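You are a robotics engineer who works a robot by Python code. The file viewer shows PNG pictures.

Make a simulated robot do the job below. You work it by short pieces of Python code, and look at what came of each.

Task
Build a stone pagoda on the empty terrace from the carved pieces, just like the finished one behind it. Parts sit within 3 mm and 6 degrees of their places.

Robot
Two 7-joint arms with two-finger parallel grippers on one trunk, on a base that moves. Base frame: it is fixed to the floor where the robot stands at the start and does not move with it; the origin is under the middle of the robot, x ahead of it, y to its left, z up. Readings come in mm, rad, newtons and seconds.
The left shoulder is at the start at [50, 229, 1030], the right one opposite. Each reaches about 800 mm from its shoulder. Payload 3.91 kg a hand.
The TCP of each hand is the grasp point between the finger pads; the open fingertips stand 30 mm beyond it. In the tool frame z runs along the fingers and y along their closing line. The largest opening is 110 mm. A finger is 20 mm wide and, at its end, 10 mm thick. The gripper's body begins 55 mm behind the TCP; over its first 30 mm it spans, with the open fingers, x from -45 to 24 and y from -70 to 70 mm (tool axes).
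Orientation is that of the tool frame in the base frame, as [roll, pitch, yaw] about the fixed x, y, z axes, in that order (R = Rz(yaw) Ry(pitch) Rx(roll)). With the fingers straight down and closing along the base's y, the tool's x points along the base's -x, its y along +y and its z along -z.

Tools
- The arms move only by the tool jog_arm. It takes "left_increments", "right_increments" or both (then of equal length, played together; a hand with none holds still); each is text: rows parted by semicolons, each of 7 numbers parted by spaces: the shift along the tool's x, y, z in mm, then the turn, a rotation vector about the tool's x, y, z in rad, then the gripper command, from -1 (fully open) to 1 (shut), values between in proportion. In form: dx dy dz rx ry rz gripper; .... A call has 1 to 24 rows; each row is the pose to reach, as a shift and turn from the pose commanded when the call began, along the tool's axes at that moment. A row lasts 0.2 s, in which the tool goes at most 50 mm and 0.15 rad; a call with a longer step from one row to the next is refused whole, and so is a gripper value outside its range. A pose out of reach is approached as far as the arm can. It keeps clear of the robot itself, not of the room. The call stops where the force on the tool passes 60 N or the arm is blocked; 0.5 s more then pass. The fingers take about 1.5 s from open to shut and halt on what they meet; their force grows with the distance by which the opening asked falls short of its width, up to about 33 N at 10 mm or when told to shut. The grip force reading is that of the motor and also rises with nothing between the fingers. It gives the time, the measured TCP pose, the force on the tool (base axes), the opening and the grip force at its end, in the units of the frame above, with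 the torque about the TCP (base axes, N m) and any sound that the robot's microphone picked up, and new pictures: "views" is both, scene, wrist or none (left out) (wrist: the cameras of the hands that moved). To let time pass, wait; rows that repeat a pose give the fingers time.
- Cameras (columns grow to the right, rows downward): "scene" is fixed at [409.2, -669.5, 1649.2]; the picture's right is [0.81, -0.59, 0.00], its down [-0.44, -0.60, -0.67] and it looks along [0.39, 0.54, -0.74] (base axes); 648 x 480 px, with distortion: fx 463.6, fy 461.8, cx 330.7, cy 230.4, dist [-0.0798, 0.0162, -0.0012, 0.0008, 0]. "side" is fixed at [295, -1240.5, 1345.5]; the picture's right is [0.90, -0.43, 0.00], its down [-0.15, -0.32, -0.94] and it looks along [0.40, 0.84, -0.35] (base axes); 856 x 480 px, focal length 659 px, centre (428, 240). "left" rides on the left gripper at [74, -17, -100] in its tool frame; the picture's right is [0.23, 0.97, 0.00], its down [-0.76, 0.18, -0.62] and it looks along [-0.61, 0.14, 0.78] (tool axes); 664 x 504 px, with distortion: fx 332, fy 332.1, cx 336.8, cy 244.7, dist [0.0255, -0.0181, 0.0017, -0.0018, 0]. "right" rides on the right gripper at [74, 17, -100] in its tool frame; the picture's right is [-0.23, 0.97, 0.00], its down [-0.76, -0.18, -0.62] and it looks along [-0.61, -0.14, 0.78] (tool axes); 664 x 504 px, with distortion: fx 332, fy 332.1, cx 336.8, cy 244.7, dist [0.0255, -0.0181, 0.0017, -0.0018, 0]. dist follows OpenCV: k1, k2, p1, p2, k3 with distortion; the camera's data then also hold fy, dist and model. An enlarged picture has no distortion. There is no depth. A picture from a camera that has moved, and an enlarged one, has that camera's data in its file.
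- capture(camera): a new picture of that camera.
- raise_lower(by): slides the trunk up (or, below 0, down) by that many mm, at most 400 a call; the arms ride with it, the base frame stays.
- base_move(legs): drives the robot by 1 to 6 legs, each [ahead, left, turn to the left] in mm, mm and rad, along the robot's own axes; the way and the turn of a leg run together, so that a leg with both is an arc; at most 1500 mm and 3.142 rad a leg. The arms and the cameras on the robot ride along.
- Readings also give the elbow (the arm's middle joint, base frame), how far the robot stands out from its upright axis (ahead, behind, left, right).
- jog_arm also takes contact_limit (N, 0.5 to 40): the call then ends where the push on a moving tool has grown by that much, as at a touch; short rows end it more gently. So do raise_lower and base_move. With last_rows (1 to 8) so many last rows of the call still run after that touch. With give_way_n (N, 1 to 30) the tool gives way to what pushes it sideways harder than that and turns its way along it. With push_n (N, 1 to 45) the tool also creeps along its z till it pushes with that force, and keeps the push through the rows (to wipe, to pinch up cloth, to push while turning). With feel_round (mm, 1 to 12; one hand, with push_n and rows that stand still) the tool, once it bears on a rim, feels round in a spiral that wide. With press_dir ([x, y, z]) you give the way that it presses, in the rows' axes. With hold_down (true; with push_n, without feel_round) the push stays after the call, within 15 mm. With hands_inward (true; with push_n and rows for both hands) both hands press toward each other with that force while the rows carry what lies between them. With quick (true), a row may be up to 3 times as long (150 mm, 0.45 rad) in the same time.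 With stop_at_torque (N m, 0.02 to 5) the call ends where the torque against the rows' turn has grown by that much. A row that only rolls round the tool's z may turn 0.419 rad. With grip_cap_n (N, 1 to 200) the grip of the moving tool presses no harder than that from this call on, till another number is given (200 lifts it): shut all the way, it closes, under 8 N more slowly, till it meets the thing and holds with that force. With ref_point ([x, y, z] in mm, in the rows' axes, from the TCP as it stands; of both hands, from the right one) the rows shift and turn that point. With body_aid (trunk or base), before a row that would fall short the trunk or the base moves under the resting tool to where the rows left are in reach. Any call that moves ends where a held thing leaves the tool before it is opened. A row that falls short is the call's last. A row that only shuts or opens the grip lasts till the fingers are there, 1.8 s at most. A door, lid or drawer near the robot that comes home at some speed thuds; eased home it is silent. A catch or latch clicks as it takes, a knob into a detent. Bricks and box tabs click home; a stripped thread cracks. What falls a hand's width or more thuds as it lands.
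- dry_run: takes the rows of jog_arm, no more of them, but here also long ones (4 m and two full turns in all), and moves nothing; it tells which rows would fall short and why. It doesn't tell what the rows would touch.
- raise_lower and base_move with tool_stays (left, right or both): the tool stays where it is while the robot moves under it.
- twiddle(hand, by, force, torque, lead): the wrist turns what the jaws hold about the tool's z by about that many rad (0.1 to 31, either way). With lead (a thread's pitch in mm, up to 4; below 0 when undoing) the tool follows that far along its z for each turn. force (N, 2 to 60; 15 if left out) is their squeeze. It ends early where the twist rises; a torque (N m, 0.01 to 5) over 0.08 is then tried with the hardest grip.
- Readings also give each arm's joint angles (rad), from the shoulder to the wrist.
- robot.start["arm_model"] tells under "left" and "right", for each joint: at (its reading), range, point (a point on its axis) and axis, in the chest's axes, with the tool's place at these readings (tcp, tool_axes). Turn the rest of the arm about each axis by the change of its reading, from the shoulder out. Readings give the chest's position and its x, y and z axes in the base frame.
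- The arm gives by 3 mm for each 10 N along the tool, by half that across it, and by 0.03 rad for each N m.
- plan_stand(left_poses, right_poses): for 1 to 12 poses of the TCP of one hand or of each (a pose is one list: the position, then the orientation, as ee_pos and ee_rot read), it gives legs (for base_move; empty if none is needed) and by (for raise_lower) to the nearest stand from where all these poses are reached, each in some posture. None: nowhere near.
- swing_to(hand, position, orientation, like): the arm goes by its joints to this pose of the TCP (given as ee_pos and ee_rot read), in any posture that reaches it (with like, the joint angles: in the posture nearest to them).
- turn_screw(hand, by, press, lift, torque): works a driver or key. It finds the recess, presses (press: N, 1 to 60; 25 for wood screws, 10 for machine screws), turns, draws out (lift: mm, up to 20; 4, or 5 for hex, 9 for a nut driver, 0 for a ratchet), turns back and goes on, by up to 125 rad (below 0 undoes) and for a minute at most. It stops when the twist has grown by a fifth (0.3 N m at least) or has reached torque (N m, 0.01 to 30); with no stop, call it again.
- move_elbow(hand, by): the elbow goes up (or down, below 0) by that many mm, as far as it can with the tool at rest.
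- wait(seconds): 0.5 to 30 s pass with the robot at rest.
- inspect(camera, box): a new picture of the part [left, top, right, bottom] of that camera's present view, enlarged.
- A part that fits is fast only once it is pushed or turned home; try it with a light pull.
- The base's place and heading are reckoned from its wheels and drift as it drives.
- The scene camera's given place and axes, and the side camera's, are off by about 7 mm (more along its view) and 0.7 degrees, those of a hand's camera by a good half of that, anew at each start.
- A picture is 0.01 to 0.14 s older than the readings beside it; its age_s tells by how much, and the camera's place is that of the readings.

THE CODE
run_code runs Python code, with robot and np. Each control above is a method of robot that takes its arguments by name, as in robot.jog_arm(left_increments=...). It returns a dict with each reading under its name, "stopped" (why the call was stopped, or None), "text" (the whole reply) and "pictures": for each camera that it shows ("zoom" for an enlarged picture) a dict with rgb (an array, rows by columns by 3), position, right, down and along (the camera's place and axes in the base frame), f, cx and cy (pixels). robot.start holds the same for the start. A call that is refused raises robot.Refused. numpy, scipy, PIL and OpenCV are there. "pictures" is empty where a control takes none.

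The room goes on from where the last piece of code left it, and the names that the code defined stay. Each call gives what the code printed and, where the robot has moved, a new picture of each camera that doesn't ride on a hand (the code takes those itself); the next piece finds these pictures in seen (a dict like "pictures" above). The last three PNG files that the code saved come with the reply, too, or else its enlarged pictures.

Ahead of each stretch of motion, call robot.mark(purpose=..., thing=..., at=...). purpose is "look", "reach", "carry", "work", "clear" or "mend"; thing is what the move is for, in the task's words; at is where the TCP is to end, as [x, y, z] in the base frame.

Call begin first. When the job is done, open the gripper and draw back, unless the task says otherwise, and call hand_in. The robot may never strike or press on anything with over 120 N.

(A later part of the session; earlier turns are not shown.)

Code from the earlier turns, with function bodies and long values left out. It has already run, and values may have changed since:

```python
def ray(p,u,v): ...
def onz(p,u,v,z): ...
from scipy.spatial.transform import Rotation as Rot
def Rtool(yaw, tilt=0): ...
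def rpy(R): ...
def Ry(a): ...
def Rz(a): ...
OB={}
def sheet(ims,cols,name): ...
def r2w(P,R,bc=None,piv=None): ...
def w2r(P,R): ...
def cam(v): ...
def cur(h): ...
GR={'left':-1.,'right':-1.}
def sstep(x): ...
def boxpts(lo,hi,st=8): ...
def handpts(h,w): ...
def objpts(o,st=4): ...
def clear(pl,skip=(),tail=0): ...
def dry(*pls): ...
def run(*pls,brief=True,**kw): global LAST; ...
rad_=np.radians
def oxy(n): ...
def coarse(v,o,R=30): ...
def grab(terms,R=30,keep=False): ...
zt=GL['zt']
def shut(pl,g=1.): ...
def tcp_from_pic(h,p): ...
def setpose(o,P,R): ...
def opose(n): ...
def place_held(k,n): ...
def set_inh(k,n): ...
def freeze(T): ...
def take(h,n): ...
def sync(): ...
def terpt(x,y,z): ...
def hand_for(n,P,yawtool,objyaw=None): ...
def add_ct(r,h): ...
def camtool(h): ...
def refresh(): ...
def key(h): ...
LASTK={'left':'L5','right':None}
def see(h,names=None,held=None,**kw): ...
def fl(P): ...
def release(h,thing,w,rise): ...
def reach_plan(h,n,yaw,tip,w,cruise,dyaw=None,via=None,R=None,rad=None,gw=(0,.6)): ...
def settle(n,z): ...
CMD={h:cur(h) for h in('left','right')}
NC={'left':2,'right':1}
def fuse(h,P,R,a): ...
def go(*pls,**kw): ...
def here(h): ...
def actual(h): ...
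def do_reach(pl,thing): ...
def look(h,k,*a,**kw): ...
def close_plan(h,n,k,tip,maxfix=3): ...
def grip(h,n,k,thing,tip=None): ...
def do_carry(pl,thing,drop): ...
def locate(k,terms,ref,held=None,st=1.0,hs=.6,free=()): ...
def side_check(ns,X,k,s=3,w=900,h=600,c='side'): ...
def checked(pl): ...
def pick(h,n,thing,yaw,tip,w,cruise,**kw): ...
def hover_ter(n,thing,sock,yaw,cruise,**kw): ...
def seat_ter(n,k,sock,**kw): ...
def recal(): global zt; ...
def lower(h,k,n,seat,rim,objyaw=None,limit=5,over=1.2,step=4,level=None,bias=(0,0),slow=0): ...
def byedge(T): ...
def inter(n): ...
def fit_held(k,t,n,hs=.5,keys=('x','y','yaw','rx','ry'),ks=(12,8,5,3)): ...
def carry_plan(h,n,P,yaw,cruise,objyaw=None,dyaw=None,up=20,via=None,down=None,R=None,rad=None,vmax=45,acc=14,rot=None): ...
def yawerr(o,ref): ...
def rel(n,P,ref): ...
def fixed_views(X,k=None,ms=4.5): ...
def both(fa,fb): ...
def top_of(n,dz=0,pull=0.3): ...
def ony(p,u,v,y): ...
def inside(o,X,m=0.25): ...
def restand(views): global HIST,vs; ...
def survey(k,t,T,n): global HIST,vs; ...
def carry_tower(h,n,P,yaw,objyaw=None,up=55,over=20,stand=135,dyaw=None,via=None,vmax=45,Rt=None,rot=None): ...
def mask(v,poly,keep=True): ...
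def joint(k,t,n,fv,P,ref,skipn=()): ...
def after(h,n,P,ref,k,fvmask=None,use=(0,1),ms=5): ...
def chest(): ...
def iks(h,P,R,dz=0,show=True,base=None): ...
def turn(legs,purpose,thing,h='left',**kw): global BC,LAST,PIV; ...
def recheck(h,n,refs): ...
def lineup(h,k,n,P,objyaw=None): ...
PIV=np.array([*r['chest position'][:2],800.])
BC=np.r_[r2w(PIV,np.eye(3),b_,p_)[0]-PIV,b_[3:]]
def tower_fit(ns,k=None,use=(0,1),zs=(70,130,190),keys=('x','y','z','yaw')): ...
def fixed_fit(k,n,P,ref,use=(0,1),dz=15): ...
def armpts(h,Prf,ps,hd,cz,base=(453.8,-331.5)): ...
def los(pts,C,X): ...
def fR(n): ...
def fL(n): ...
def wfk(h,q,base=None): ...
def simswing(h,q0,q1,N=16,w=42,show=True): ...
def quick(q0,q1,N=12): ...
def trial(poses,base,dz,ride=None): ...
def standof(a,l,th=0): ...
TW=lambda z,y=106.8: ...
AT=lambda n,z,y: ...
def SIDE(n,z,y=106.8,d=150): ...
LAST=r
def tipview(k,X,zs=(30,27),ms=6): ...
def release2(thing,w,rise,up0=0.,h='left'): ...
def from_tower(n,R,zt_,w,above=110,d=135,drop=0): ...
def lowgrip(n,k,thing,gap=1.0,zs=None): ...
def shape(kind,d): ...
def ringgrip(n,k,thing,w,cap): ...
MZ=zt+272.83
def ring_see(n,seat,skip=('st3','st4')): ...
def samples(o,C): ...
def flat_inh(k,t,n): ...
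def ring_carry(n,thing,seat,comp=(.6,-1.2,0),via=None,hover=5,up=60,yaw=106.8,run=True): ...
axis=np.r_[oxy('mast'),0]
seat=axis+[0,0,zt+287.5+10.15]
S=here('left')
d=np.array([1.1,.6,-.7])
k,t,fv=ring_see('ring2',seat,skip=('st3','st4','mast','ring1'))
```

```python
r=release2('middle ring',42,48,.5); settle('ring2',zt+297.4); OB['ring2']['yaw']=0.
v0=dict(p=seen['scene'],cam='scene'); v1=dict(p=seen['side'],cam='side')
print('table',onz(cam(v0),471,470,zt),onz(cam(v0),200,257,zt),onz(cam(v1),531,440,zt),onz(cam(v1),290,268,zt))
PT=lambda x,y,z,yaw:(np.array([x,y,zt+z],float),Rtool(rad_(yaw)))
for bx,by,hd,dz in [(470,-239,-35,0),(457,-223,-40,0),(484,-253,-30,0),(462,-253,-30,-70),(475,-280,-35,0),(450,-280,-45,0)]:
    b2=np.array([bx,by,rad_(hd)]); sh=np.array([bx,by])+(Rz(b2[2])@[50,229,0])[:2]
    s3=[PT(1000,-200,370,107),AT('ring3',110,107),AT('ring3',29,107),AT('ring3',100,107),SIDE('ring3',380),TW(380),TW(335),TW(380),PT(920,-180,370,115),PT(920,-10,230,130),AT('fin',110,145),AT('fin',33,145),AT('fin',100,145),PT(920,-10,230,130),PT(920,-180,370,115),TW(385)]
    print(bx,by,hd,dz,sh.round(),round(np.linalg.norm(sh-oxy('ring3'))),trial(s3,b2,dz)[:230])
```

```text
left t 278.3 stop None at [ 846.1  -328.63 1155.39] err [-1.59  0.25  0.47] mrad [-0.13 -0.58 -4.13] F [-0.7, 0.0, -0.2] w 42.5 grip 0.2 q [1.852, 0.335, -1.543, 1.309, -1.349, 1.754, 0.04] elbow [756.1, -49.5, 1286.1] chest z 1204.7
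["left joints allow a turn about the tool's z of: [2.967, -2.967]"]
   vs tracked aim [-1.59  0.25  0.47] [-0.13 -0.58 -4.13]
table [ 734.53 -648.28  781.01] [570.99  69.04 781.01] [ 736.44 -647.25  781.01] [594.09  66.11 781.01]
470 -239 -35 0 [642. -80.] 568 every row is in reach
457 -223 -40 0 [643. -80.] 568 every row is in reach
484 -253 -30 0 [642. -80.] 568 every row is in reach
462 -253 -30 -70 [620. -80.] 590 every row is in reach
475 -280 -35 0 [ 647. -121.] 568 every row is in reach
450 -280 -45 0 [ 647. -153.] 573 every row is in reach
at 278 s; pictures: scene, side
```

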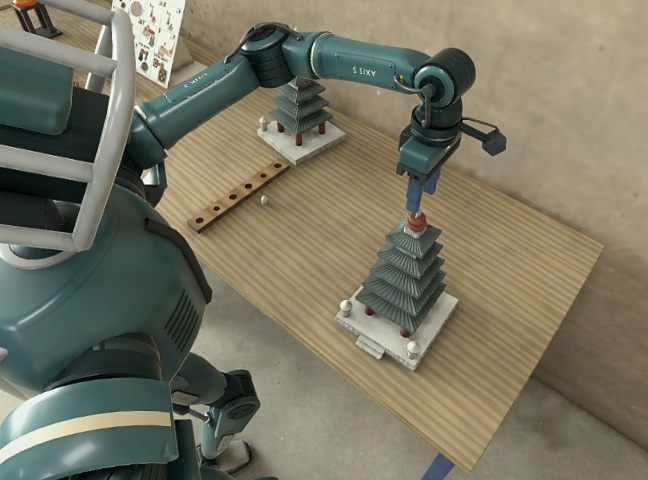

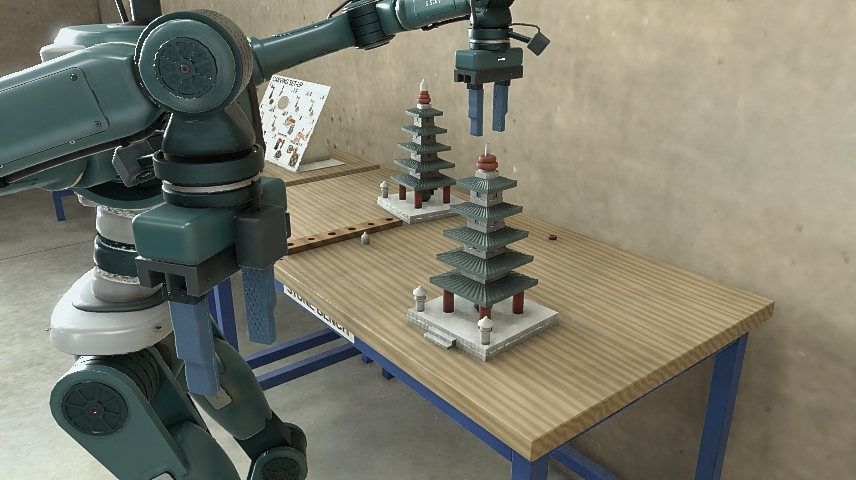

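```python
hd=LAST['robot x, y, heading'][2]; c=np.r_[LAST['chest position'][:2],0]; A=Rz(hd)
def onsag(v,u,vv,lat):
    o_,d_=ray(cam(v),u,vv); n=A[:,1]; s=(lat-(o_-c)@n)/(d_@n); return (A.T@(o_+s*d_-c)).round()
for px in [(218,335),(240,368),(262,400),(290,425),(306,440),(180,330)]: print(px,[onsag(v1,*px,l) for l in(-70,0,70)])
print('chest',[onsag(v0,212,295,l) for l in(-70,0,70)],[onsag(v0,185,235,l) for l in(0,70)])
z=robot.inspect(camera='side',box=[0,220,460,480])['pictures']['zoom']['rgb']; z2=robot.inspect(camera='scene',box=[60,200,430,480])['pictures']['zoom']['rgb']
sheet([z,z2],2,'a.png')
print(robot.plan_stand(left_poses=[[1208.6,-39,810,np.pi,0,-1.27]])['text'])
```

```text
(218, 335) [array([ 80., -70., 865.]), array([ 64.,  -0., 828.]), array([ 48.,  70., 790.])]
(240, 368) [array([106., -70., 807.]), array([ 92.,  -0., 764.]), array([ 78.,  70., 722.])]
(262, 400) [array([134., -70., 747.]), array([122.,  -0., 700.]), array([110.,  70., 653.])]
(290, 425) [array([173., -70., 696.]), array([164.,  -0., 645.]), array([155.,  70., 595.])]
(306, 440) [array([196., -70., 665.]), array([189.,   0., 612.]), array([182.,  70., 558.])]
(180, 330) [array([ 27., -70., 877.]), array([  7.,  -0., 840.]), array([-13.,  70., 804.])]
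chest [array([ 172.,  -70., 1220.]), array([ 164.,   -0., 1124.]), array([ 156.,   70., 1027.])] [array([ 157.,   -0., 1251.]), array([ 148.,   70., 1178.])]
legs: [[75.0, 75.0, 0.0], [0.0, 0.0, -1.047]]
by: -200.0
at 278 s; pictures: scene, side, a.png
```

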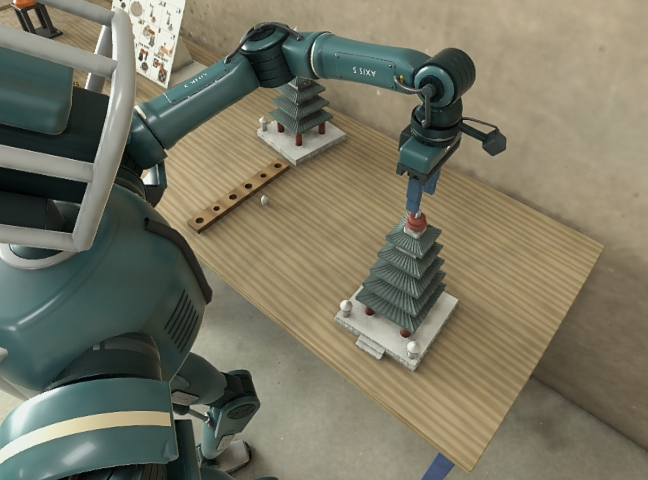

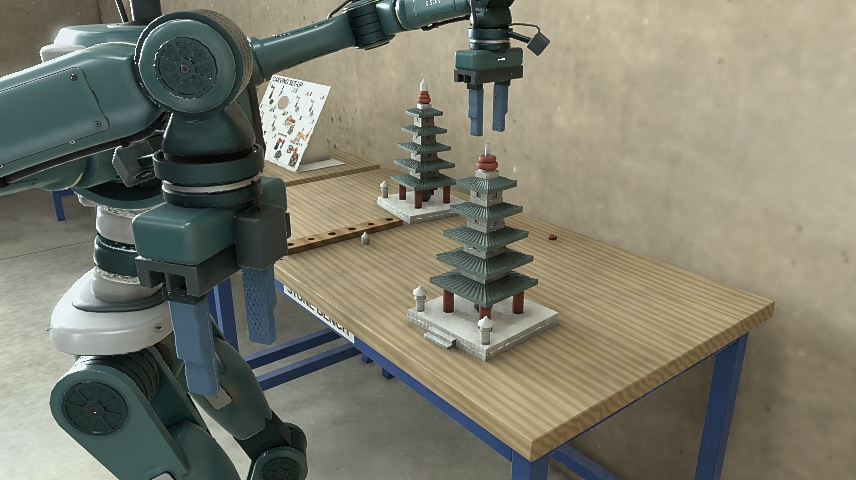

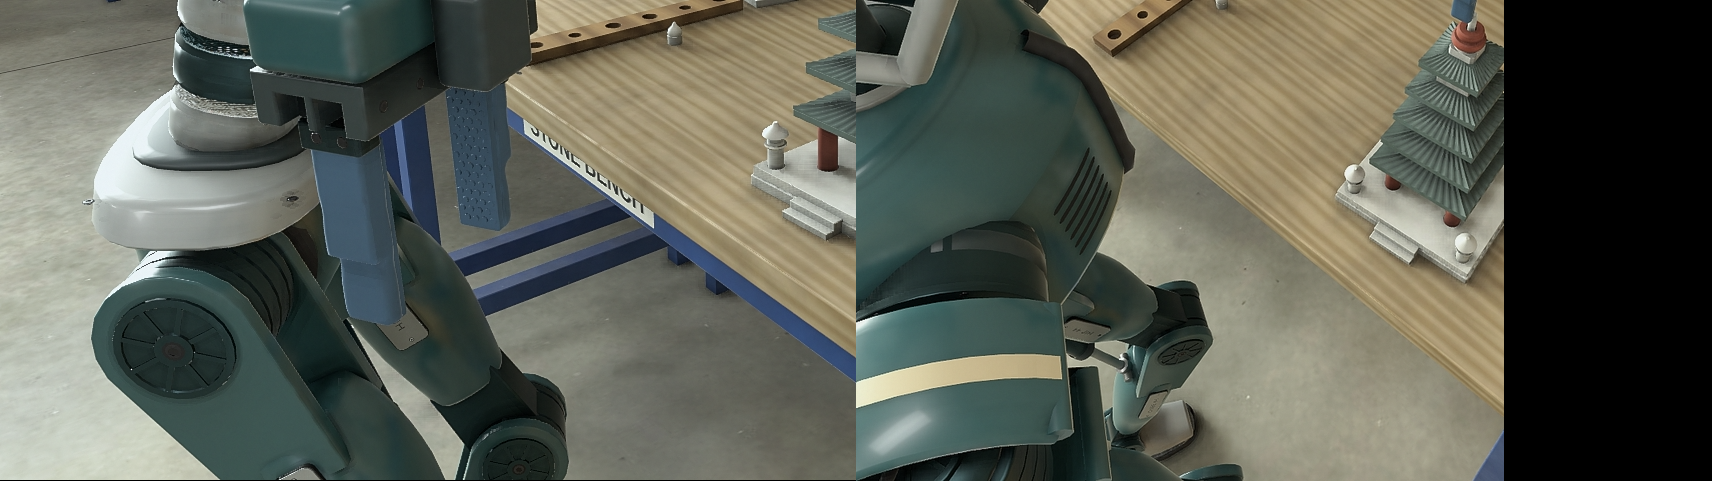

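```python
zs_=robot.inspect(camera='side',box=[0,220,460,480])['pictures']['zoom']; zc_=robot.inspect(camera='scene',box=[60,200,430,480])['pictures']['zoom']
a_=cam(dict(p=zs_,cam='side')); b_=cam(dict(p=zc_,cam='scene'))
def tri2(u,v):
    (o1,d1),(o2,d2)=ray(a_,*u),ray(b_,*v); s=np.linalg.lstsq(np.stack([d1,-d2],1),o2-o1,rcond=None)[0]; X1,X2=o1+s[0]*d1,o2+s[1]*d2; return (A.T@((X1+X2)/2-c)).round(),np.linalg.norm(X1-X2).round()
print('label',tri2((408,322),(232,330)),'knee',tri2((518,468),(324,353)),'knee top',tri2((545,376),(325,283)))
def ons(p,u,vv,lat):
    o_,d_=ray(p,u,vv); n=A[:,1]; s=(lat-(o_-c)@n)/(d_@n); return (A.T@(o_+s*d_-c)).round()
for px in [(415,222),(455,262),(485,320),(502,358),(566,400)]: print(px,[ons(a_,*px,l) for l in(110,150,180)])
for px in [(245,253),(280,272),(300,287),(342,290)]: print('scene',px,[ons(b_,*px,l) for l in(130,160,190)])
print('right hip bearing',[ons(a_,175,352,l) for l in(-150,-180,-210)])
n_=np.array([.981,.194,0]); 
def onedge(u,vv,off):
    o_,d_=ray(a_,u,vv); s=((np.array([735,-648,0])-o_)@n_+off)/(d_@n_); return (o_+s*d_).round()
print('apron bottom',[onedge(760,322,o_) for o_ in(10,25,40)],[onedge(650,228,o_) for o_ in(10,25,40)])
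```

```text
label (array([ 33.,  81., 663.]), np.float64(8.0)) knee (array([125.,  93., 467.]), np.float64(1.0)) knee top (array([151., 181., 516.]), np.float64(2.0))
(415, 222) [array([ 49., 110., 757.]), array([ 40., 150., 735.]), array([ 34., 180., 719.])]
(455, 262) [array([ 83., 110., 710.]), array([ 75., 150., 686.]), array([ 69., 180., 668.])]
(485, 320) [array([106., 110., 640.]), array([ 99., 150., 614.]), array([ 94., 180., 594.])]
(502, 358) [array([118., 110., 593.]), array([112., 150., 565.]), array([107., 180., 544.])]
(566, 400) [array([180., 110., 536.]), array([175., 150., 505.]), array([172., 180., 483.])]
scene (245, 253) [array([ 73., 130., 761.]), array([ 65., 160., 709.]), array([ 57., 190., 657.])]
scene (280, 272) [array([103., 130., 687.]), array([ 97., 160., 630.]), array([ 91., 190., 574.])]
scene (300, 287) [array([121., 130., 628.]), array([115., 160., 568.]), array([110., 190., 508.])]
scene (342, 290) [array([175., 130., 581.]), array([173., 160., 518.]), array([171., 190., 455.])]
right hip bearing [array([ -79., -150.,  802.]), array([ -65., -180.,  822.]), array([ -52., -210.,  842.])]
apron bottom [array([ 689., -362.,  693.]), array([ 699., -338.,  675.]), array([ 710., -314.,  657.])] [array([ 650., -166.,  701.]), array([ 659., -137.,  684.]), array([ 669., -108.,  666.])]
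at 278 s; pictures: 1270_zoom.png, 1271_zoom.png
```

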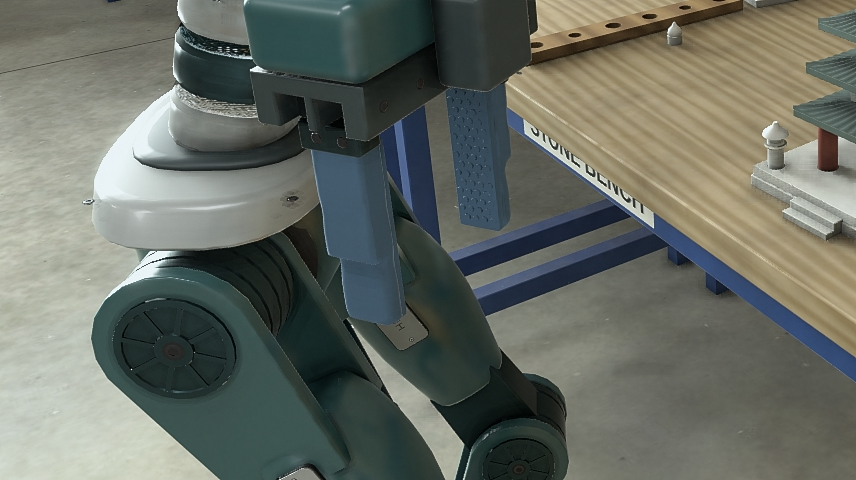

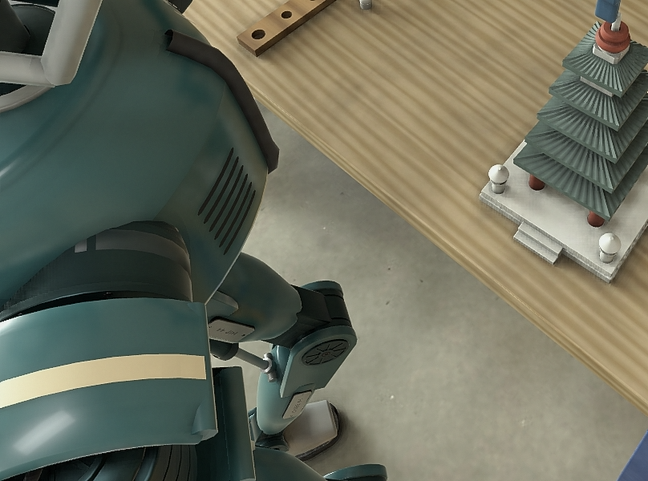

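```python
b2=standof(120,30,-.23); print(b2)
s3=[PT(1000,-200,370,107),AT('ring3',124,107)]; print(trial(s3,b2,0)[:200])
s3=[PT(1000,-200,370,107),AT('ring3',110,107),AT('ring3',27,107),AT('ring3',100,107),SIDE('ring3',380),TW(380),TW(335),TW(380),PT(920,-180,370,115),PT(920,-10,230,130),AT('fin',110,145),AT('fin',33,145),AT('fin',100,145),PT(920,-10,230,130),PT(920,-180,370,115),TW(385)]
tx=trial(s3,b2,-80); print(tx[:200]); assert tx.startswith('every')
def turn2(legs,thing,**kw):
    global LAST,BC,PIV
    r=robot.base_move(legs=legs,**kw); LAST=r; print(r['text'])
    b,p=BC,PIV; PIV=np.array([*r['chest position'][:2],800.]); BC=np.r_[r2w(PIV,np.eye(3),b,p)[0]-PIV,b[3:]]
    for hh in('left','right'): CMD[hh]=cur(hh); NC[hh]=1; LASTK[hh]=None
    return r
robot.mark(purpose='reach',thing='smallest ring',at=fl(np.r_[oxy('ring3'),zt+30]))
r=turn2([[120,30,-.23]],'smallest ring',tool_stays='left')
kl,tl=see('left'); restand([(kl,tl)])
```

```text
[ 456.41 -261.88   -0.56]
every row is in reach
every row is in reach
t: 282.2
left_ee_pos: [846.5, -328.8, 1155.6]
left_ee_rot: [-3.132, -0.004, -1.28]
left_contact_force: [0.2, -0.1, -0.3]
left_wrist_torque: [0.03, -0.03, 0.02]
left_gripper_width: 42.5
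left_finger_force: 0.1
left_joint angles: [1.888, 0.55, -1.539, 1.676, -1.29, 1.735, 0.302]
left_elbow: [828.0, -31.6, 1292.3]
right_ee_pos: [350.0, -805.3, 1114.2]
right_ee_rot: [3.139, 0.002, 2.25]
right_contact_force: [0.7, -1.0, -0.4]
right_wrist_torque: [0.0, -0.01, 0.02]
right_gripper_width: 63.4
right_finger_force: 0.1
right_joint angles: [1.553, 2.096, -1.215, 2.063, -1.395, 1.862, -2.684]
right_elbow: [98.4, -666.2, 1213.8]
trunk travel left (down, up): [-424.0, 79.0]
robot x, y, heading: [390.3, -246.8, -0.43]
stands out: [536.0, 295.0, 434.0, 588.0]
chest position: [389.3, -244.8, 1204.1]
chest axes: [[0.9088, -0.4173, 0.0], [0.4173, 0.9088, 0.0], [0.0, 0.0, 1.0]]
stops so far: 1
stopped in leg 1: the robot was blocked (the scanner: something stands in the base's way); the commanded pose is now the measured one
ter [ 0.08 -0.71 -0.24 -0.06]; L1 [-0.23 -0.93  0.01  0.  ]; mast [-0.31 -1.17 -0.08  0.15]; ring1 [-0.9  -0.83 -0.28  0.  ]; ring2 [ 0.09 -0.73  0.03  0.  ]; ring3 [-0.06 -0.72 -0.1   0.  ]; roofA [ 0.04 -1.19  0.07  0.02]; roof2 [ 1.7  -0.55  0.12  0.43]; roof3 [-2.26 -2.23  0.42  0.05]; roof4 [ 0.44 -1.61  0.33 -0.04]; roof5 [ 0.11 -0.94  0.65  0.09]; 
n 754 median|r| 1.07 out 0.38
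n 727 median|r| 0.41 out 0.13
L102 ter 33 0.25 0.06 | L102 L1 10 0.37 0.1 | L102 mast 54 1.78 0.63 | L102 ring1 33 1.86 0.64 | L102 ring2 97 0.59 0.16 | L102 ring3 82 0.37 0.07 | L102 roofA 41 0.28 0.02 | L102 roof2 58 0.36 0.09 | L102 roof3 80 0.4 0.3 | L102 roof4 96 0.72 0.12 | L102 roof5 143 0.38 0.03 | 
BC [-1.02  2.49  0.07  0.88  0.67  0.14] [0.71 0.84 0.28 0.37 0.36 0.99] [array([-0.  , -0.  , -0.28,  0.64, -0.4 ,  0.02])]
at 282 s; pictures: scene, side, 1284_zoom.png, 1285_zoom.png, 1286_zoom.png
```

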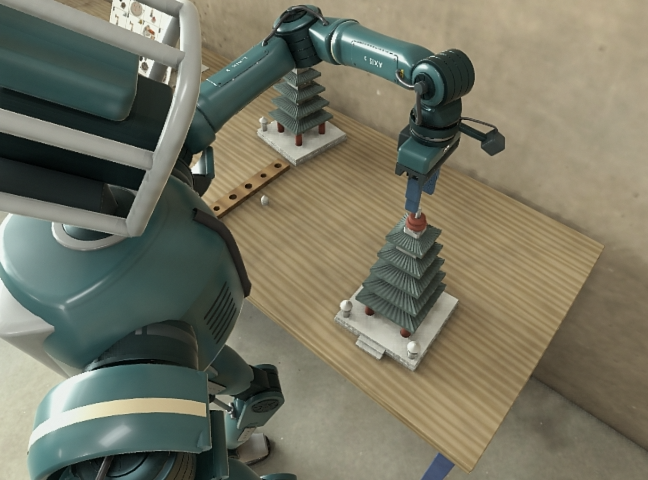

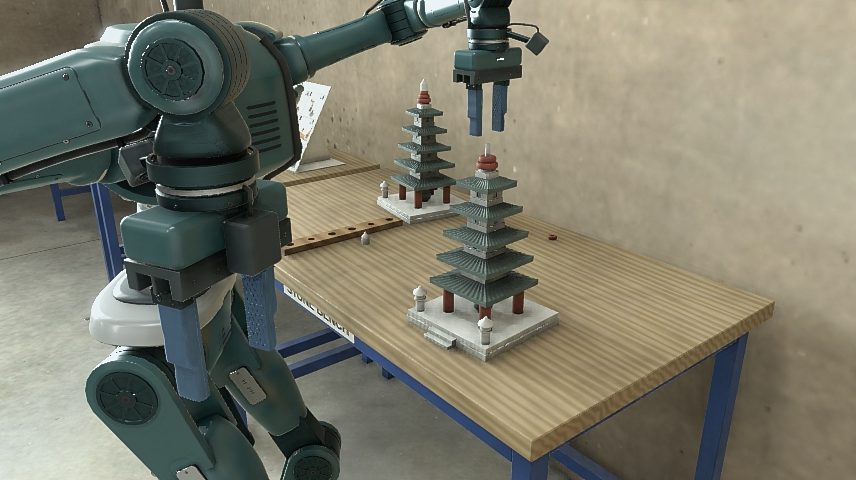

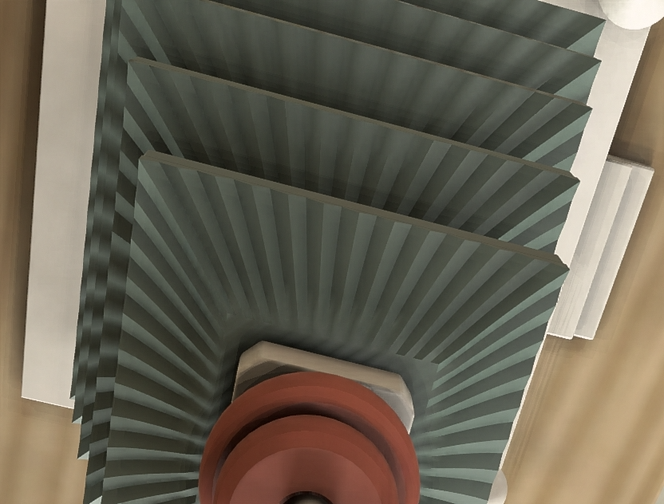

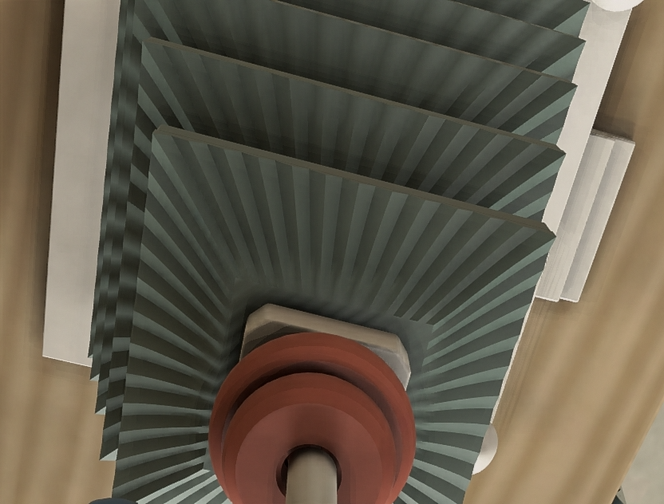

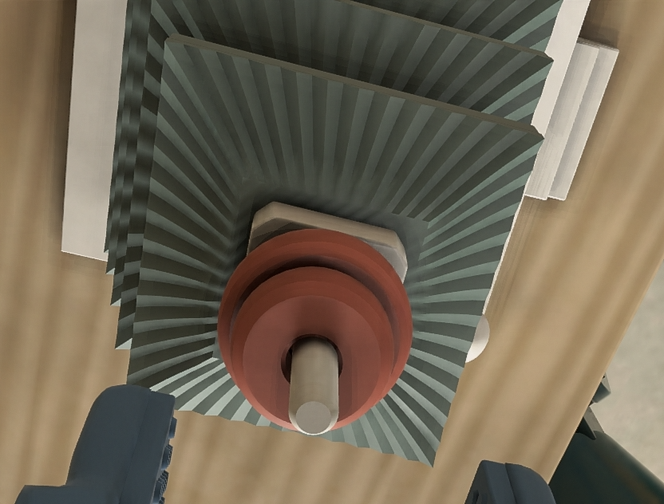

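```python
def ps(poses):
    L=[[*map(float,w2r(P,R)[0]),*map(float,rpy(w2r(P,R)[1]))] for P,R in poses]; r=robot.plan_stand(left_poses=L)
    legs=r.get('legs'); 
    if legs is None: return r['text']
    b=np.array([*LAST['chest position'][:2],LAST['robot x, y, heading'][2]])
    for a,l,th in legs: d=Rz(b[2]+th/2)@[a,l,0]*np.sinc(th/2/np.pi); b=b+[d[0],d[1],th]
    return legs,r.get('by'),b[:2].round(),round(np.degrees(b[2])),'edge',round((735-b[0])*.981+(-648-b[1])*.194)
print(ps([AT('ring3',29,107)])); print(ps([AT('ring3',29,107),TW(335),TW(380)])); print(ps([AT('ring3',29,107),TW(380),AT('fin',33,145)]))
for x in (1120,1150,1180,1240,1280,1350):
    for z in (29,230,400): print(x,z,ps([PT(x,-37,z,107)]))
```

```text
([[0.0, 75.0, 0.0], [0.0, 0.0, -1.047]], -200.0, array([ 421., -177.]), -85, 'edge', 217)
([[0.0, 75.0, 0.0], [0.0, 0.0, -1.047]], -200.0, array([ 421., -177.]), -85, 'edge', 217)
([[0.0, 75.0, 0.0], [0.0, 0.0, -1.047]], -200.0, array([ 421., -177.]), -85, 'edge', 217)
1120 29 ([[0.0, 75.0, 0.0], [0.0, 0.0, -0.524]], -300.0, array([ 421., -177.]), -55, 'edge', 217)
1120 230 ([[0.0, 75.0, 0.0], [0.0, 0.0, -1.047]], -100.0, array([ 421., -177.]), -85, 'edge', 217)
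1120 400 ([[-75.0, 75.0, 0.0], [0.0, 0.0, -0.524]], 0.0, array([ 352., -145.]), -55, 'edge', 278)
1150 29 ([[0.0, 75.0, 0.0], [0.0, 0.0, -0.524]], -300.0, array([ 421., -177.]), -55, 'edge', 217)
1150 230 ([[0.0, 75.0, 0.0], [0.0, 0.0, -1.047]], -100.0, array([ 421., -177.]), -85, 'edge', 217)
1150 400 legs: None
by: None
1180 29 ([[0.0, 75.0, 0.0], [0.0, 0.0, -0.524]], -300.0, array([ 421., -177.]), -55, 'edge', 217)
1180 230 ([[0.0, 75.0, 0.0], [0.0, 0.0, -1.047]], -100.0, array([ 421., -177.]), -85, 'edge', 217)
1180 400 legs: None
by: None
1240 29 legs: None
by: None
1240 230 legs: None
by: None
1240 400 legs: None
by: None
1280 29 legs: None
by: None
1280 230 legs: None
by: None
1280 400 legs: None
by: None
1350 29 legs: None
by: None
1350 230 legs: None
by: None
1350 400 legs: None
by: None
at 282 s; pictures: scene, side
```

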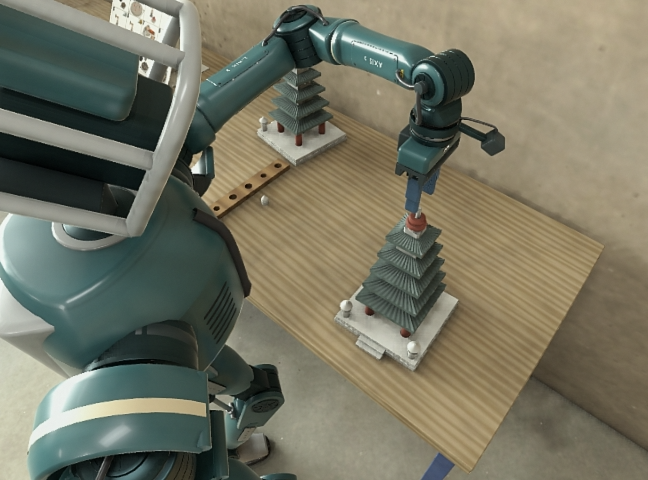

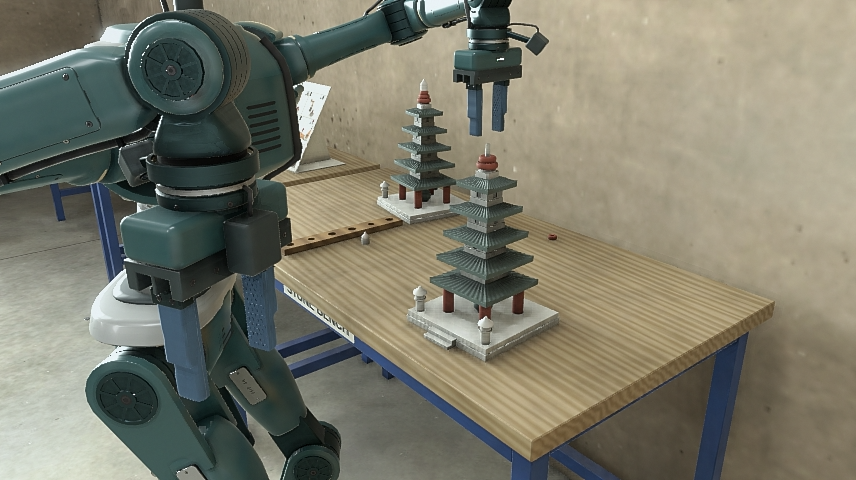

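```python
p=robot.capture(camera='right')['pictures']['right']; p2=robot.capture(camera='left')['pictures']['left']
sheet([p['rgb'],p2['rgb']],2,'a.png')
print('present',ps([cur('left')]))
for x,y,z in [(1050,-37,29),(1080,-37,29),(1100,-37,29),(1110,-37,130),(1100,-37,230),(1050,-400,400),(1000,-500,400),(900,-600,300),(800,-700,300),(600,-800,400),(400,-800,400),(900,400,400),(700,550,400),(200,-750,300),(-200,-500,200),(-250,200,200)]:
    print(x,y,z,ps([PT(x,y,z,107)]))
```

```text
present ([], 0.0, array([ 389., -245.]), -25, 'edge', 261)
1050 -37 29 ([[0.0, 0.0, -0.262]], -100.0, array([ 389., -245.]), -40, 'edge', 261)
1080 -37 29 ([[75.0, 0.0, 0.0]], -300.0, array([ 457., -276.]), -25, 'edge', 200)
1100 -37 29 ([[0.0, 75.0, 0.0], [0.0, 0.0, -0.524]], -300.0, array([ 421., -177.]), -55, 'edge', 217)
1110 -37 130 ([[0.0, 0.0, -0.524]], -100.0, array([ 389., -245.]), -55, 'edge', 261)
1100 -37 230 ([[0.0, 0.0, -0.524]], -100.0, array([ 389., -245.]), -55, 'edge', 261)
1050 -400 400 ([[75.0, -150.0, 0.0], [0.0, 0.0, -0.524]], 0.0, array([ 395., -412.]), -55, 'edge', 288)
1000 -500 400 ([[150.0, -225.0, 0.0]], 0.0, array([ 432., -512.]), -25, 'edge', 271)
900 -600 300 ([[150.0, -225.0, 0.0]], 0.0, array([ 432., -512.]), -25, 'edge', 271)
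800 -700 300 ([[150.0, -225.0, 0.0]], 0.0, array([ 432., -512.]), -25, 'edge', 271)
600 -800 400 ([[75.0, -300.0, 0.0]], 0.0, array([ 332., -549.]), -25, 'edge', 376)
400 -800 400 ([[-75.0, -375.0, 0.0]], 0.0, array([ 165., -554.]), -25, 'edge', 541)
900 400 400 ([[-225.0, 225.0, 0.0], [0.0, 0.0, -0.262]], 0.0, array([279.,  54.]), -40, 'edge', 312)
700 550 400 ([[-225.0, 225.0, 0.0]], 0.0, array([279.,  54.]), -25, 'edge', 312)
200 -750 300 ([[-225.0, -375.0, 0.0]], 0.0, array([  28., -492.]), -25, 'edge', 663)
-200 -500 200 ([[-150.0, -375.0, 0.0]], 0.0, array([  97., -523.]), -25, 'edge', 602)
-250 200 200 ([[-375.0, 0.0, 0.0]], 0.0, array([ 48., -88.]), -25, 'edge', 565)
at 282 s; pictures: scene, side, a.png
```

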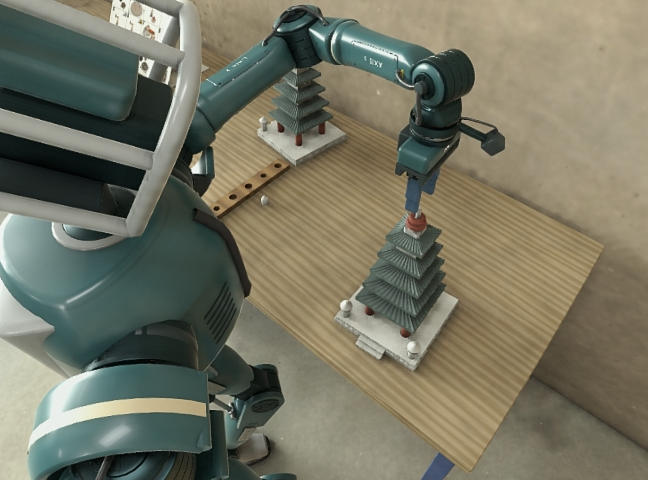

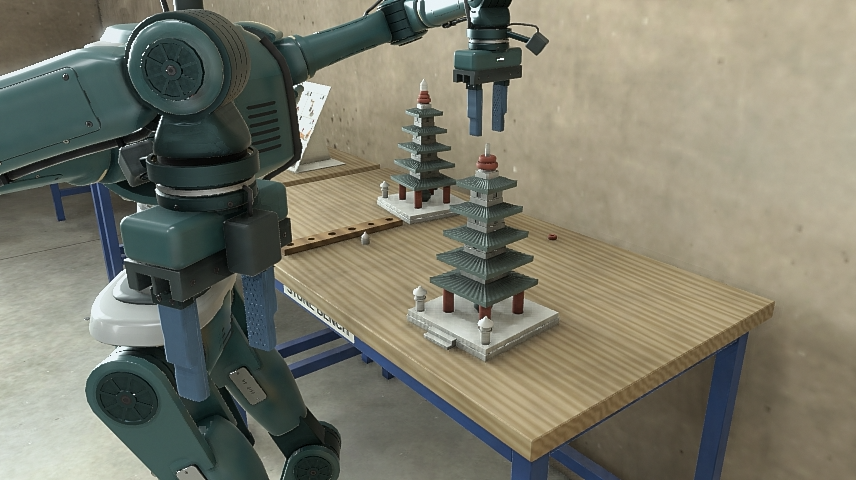

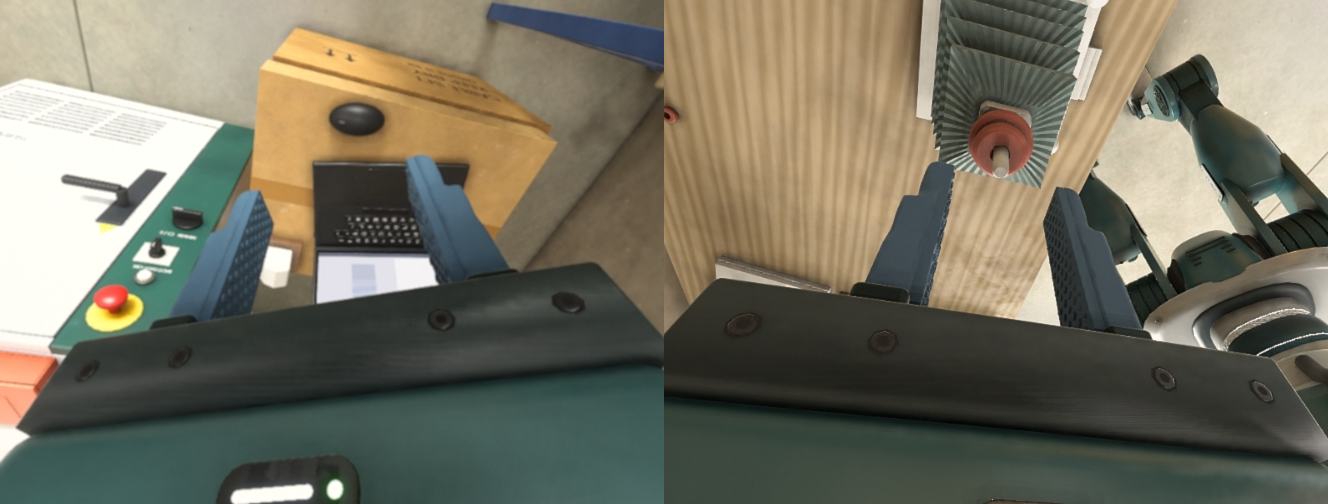

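```python
def Rlean(psi,tilt):
    """lean about the closing line so that the wrist goes toward psi"""
    R=Rtool(rad_(psi)); return R@Ry(rad_(tilt))
Rl=Rlean(191,7); print(Rl[:,2])
r3=oxy('ring3'); c0=np.array(LAST['chest position'][:2]); h0=LAST['robot x, y, heading'][2]
def G3(z,tilt,psi=191): R=Rlean(psi,tilt); return (np.r_[r3,zt+z]-29.5*R[:,2],R)
for dh,dz,tilt in [(-30,-100,7),(-30,-100,8),(-30,-130,7),(-25,-100,9),(-20,-100,10),(-20,-130,10),(-15,-100,13)]:
    b2=np.array([*c0,h0+rad_(dh)]); s=iks('left',*G3(0,tilt),dz=dz,show=False,base=b2)
    s3=[(np.array([970,-250,zt+360.]),Rlean(135,2)),(np.r_[r3+[-40,-20],zt+130],Rlean(191,tilt)),G3(40,tilt),G3(0,tilt),G3(50,tilt),(np.array([960,-250,zt+370.]),Rlean(135,tilt)),(terpt(0,0,378),Rlean(107,tilt)),(terpt(0,0,337),Rlean(107,tilt)),TW(375)]
    f=[PT(900,-180,360,115),PT(900,-10,200,130),AT('fin',100,150),AT('fin',33,150),AT('fin',100,150),PT(900,-10,200,130),PT(900,-180,370,115),TW(385)]
    print(dh,dz,tilt,'q4',s[0][1][3].round(2) if s else None,trial(s3,b2,dz)[:170],'|',trial(s3+f,b2,dz)[:150])
```

```text
[ 0.12  0.02 -0.99]
-30 -100 7 q4 0.55 left hand would fall short: row 1, 2 (row 1: joint 1, 6 at its end (1 is at the shoulder); short by 7.0 mm and 0.017 rad; another posture of the arm reaches the last pose | left hand would fall short: row 1, 2, 12, 13, 14, 15 (row 1: joint 1, 6 at its end (1 is at the shoulder); short by 7.0 mm and 0.017 rad; another post
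-30 -100 8 q4 0.61 left hand would fall short: row 1, 2 (row 1: joint 1, 6 at its end (1 is at the shoulder); short by 7.0 mm and 0.017 rad; another posture of the arm reaches the last pose | left hand would fall short: row 1, 2, 12, 13, 14, 15 (row 1: joint 1, 6 at its end (1 is at the shoulder); short by 7.0 mm and 0.017 rad; another post
-30 -130 7 q4 0.62 left hand would fall short: row 1, 2, 3 (row 1: joint 1, 6 at its end (1 is at the shoulder); short by 19.0 mm and 0.052 rad; another posture of the arm reaches the last  | left hand would fall short: row 1, 2, 3, 12, 13, 14, 15 (row 1: joint 1, 6 at its end (1 is at the shoulder); short by 19.0 mm and 0.052 rad; another 
-25 -100 9 q4 0.58 every row is in reach | left hand would fall short: row 10, 11, 12, 13, 14, 15, 16, 17 (row 10: joint 1, 6 at its end (1 is at the shoulder); short by 53.0 mm and 0.052 rad; 
-20 -100 10 q4 0.51 every row is in reach | left hand would fall short: row 11, 12, 13, 14, 15, 16 (row 11: joint 1, 6 at its end (1 is at the shoulder); short by 233.0 mm and 0.262 rad; another
-20 -130 10 q4 0.59 every row is in reach | left hand would fall short: row 10, 11, 12, 13, 14, 15, 16 (row 10: joint 1, 6 at its end (1 is at the shoulder); short by 13.0 mm and 0.017 rad; anot
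-15 -100 13 q4 0.53 every row is in reach | left hand would fall short: row 11, 12, 13, 14, 15, 16 (row 11: joint 1, 6 at its end (1 is at the shoulder); short by 151.0 mm and 0.175 rad; another
at 282 s; pictures: scene, side
```

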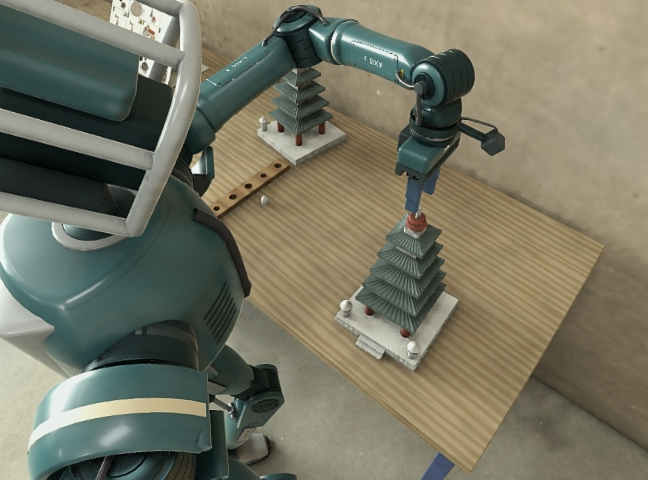

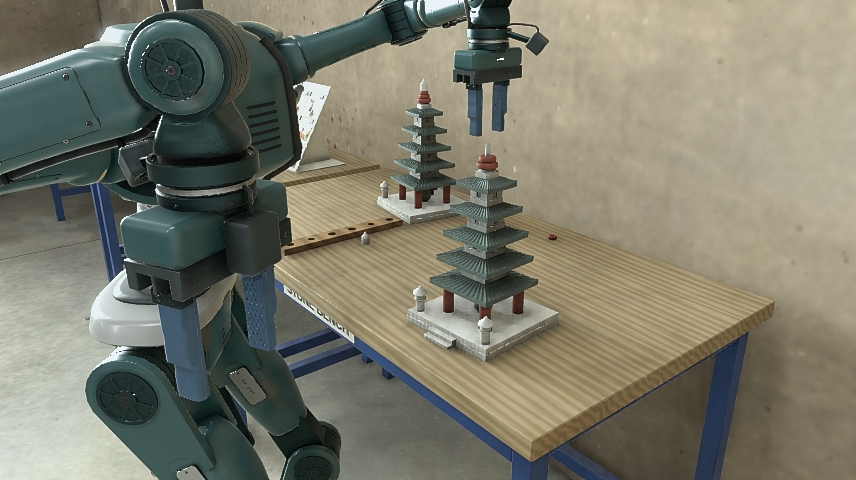

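```python
b2=np.array([*c0,h0+rad_(-26)])
for tilt in (5,6,7): s=iks('left',*G3(0,tilt),dz=-115,show=False,base=b2); print(tilt,s[0][1][3].round(2) if s else None)
s3=[(np.array([985,-280,zt+350.]),Rlean(135,2)),(np.r_[r3+[-40,-20],zt+130],Rlean(191,7)),G3(40,7),G3(0,7),G3(50,7),(np.array([970,-270,zt+370.]),Rlean(135,7)),(terpt(0,0,378),Rlean(107,7)),(terpt(0,0,337),Rlean(107,7)),TW(375)]
tx=trial(s3,b2,-115); print(tx[:200])
f=[PT(850,-130,375,125),PT(830,30,170,130),AT('fin',100,140),AT('fin',33,140),AT('fin',100,140),PT(850,-10,200,130),PT(860,-200,375,115),TW(385),TW(355)]
for dh in (0,6,12): print(dh,trial(f,np.array([*c0,h0+rad_(dh)]),-115)[:200])
assert tx.startswith('every')
robot.mark(purpose='reach',thing='smallest ring',at=fl(np.r_[oxy('ring3'),zt+30]))
r=robot.raise_lower(by=-115,tool_stays='left'); LAST=r; print(r['text'])
```

```text
5 0.37
6 0.46
7 0.53
every row is in reach
0 every row is in reach
6 every row is in reach
12 every row is in reach
t: 284.6
left_ee_pos: [846.9, -328.3, 1156.9]
left_ee_rot: [-3.132, -0.004, -1.28]
left_contact_force: [-0.4, -0.3, 0.1]
left_wrist_torque: [0.0, 0.0, 0.0]
left_gripper_width: 42.5
left_finger_force: 0.1
left_joint angles: [2.07, 0.452, -1.456, 1.424, -1.162, 1.946, 0.225]
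left_elbow: [811.9, -54.5, 1230.0]
right_ee_pos: [350.2, -806.2, 999.6]
right_ee_rot: [3.139, 0.002, 2.25]
right_contact_force: [0.0, -0.5, -0.4]
right_wrist_torque: [0.0, -0.02, -0.07]
right_gripper_width: 63.4
right_finger_force: 0.1
right_joint angles: [1.546, 2.094, -1.208, 2.061, -1.391, 1.862, -2.683]
right_elbow: [97.9, -667.5, 1098.9]
trunk travel left (down, up): [-309.0, 194.0]
robot x, y, heading: [390.3, -246.8, -0.43]
stands out: [536.0, 295.0, 412.0, 588.0]
chest position: [390.7, -245.4, 1088.3]
chest axes: [[0.9088, -0.4173, 0.0], [0.4173, 0.9088, 0.0], [0.0, 0.0, 1.0]]
stops so far: 1
at 285 s; pictures: scene, side
```

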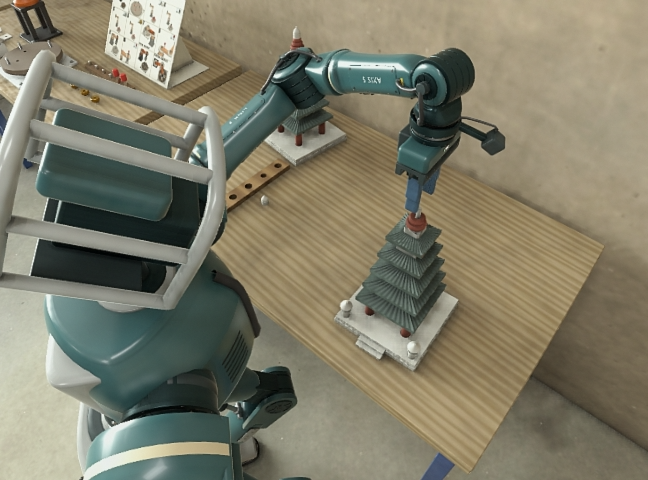

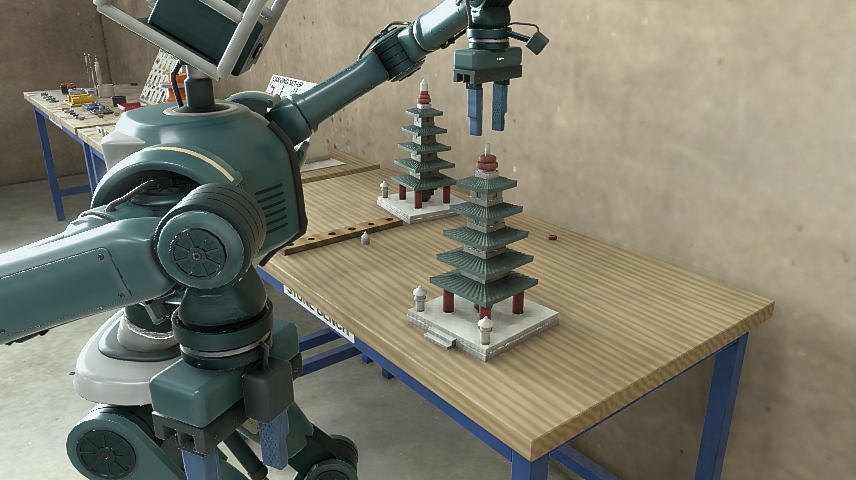

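```python
for hh in('left','right'): CMD[hh]=cur(hh); NC[hh]=1; LASTK[hh]=None
c0=np.array(LAST['chest position'][:2]); b2=np.array([*c0,h0+rad_(-26)])
s3=[cur('left'),(np.array([985,-280,zt+350.]),Rlean(135,2)),(np.r_[r3+[-40,-20],zt+130],Rlean(191,6.5)),G3(40,6.5),G3(0,6.5),G3(50,6.5),(np.array([970,-270,zt+370.]),Rlean(135,6.5)),(terpt(0,0,378),Rlean(107,6.5)),(terpt(0,0,337),Rlean(107,6.5)),TW(375)]
tx=trial(s3,b2,0); print(tx[:250])
if tx.startswith('every'):
    r=turn2([[0,0,-.454]],'smallest ring',tool_stays='left'); kl,tl=see('left'); restand([(kl,[x for x in tl if x[0]['name'] not in('mast','ring1','ring2')])])
```

```text
every row is in reach
t: 288.8
left_ee_pos: [847.1, -329.2, 1155.0]
left_ee_rot: [-3.132, -0.005, -1.283]
left_contact_force: [-0.1, 0.0, 0.7]
left_wrist_torque: [0.0, 0.03, -0.03]
left_gripper_width: 42.5
left_finger_force: 0.1
left_joint angles: [2.36, 1.066, -1.679, 1.836, -1.031, 2.016, 0.476]
left_elbow: [879.8, -66.1, 1207.2]
right_ee_pos: [106.5, -730.2, 1000.1]
right_ee_rot: [3.137, 0.002, 1.792]
right_contact_force: [0.0, 0.6, -0.7]
right_wrist_torque: [0.0, 0.0, 0.03]
right_gripper_width: 63.4
right_finger_force: 0.1
right_joint angles: [1.546, 2.096, -1.21, 2.063, -1.391, 1.861, -2.684]
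right_elbow: [-60.6, -494.3, 1098.4]
trunk travel left (down, up): [-309.0, 194.0]
robot x, y, heading: [391.6, -248.2, -0.888]
stands out: [452.0, 295.0, 555.0, 588.0]
chest position: [390.8, -245.4, 1088.7]
chest axes: [[0.6322, -0.7748, 0.0], [0.7748, 0.6322, 0.0], [0.0, 0.0001, 1.0]]
stops so far: 1
ter [ 0.68 -1.96 -0.49 -0.27]; ring3 [ 1.37 -4.66 -0.01  0.  ]; roofA [ 0.49 -1.93 -0.33 -0.29]; roof2 [ 2.26 -1.34 -0.06  0.01]; roof3 [ 4.34 -1.16 -0.45 -0.28]; roof4 [ 0.79 -1.63 -0.49 -0.36]; roof5 [ 0.74 -1.75 -0.24 -0.25]; 
n 503 median|r| 0.48 out 0.2
n 518 median|r| 0.31 out 0.06
L103 ter 33 0.48 0.06 | L103 ring3 69 0.42 0.03 | L103 roofA 40 0.35 0.02 | L103 roof2 58 0.39 0.02 | L103 roof3 77 0.38 0.27 | L103 roof4 96 0.48 0.07 | L103 roof5 145 0.29 0.01 | 
BC [-2.23  1.91  0.15  1.25  0.45  5.15] [0.71 0.84 0.28 0.37 0.36 0.99] [array([-0.  , -0.  ,  0.19,  0.84, -0.61,  0.04])]
at 289 s; pictures: scene, side, 1361_zoom.png, 1362_zoom.png, 1363_zoom.png
```

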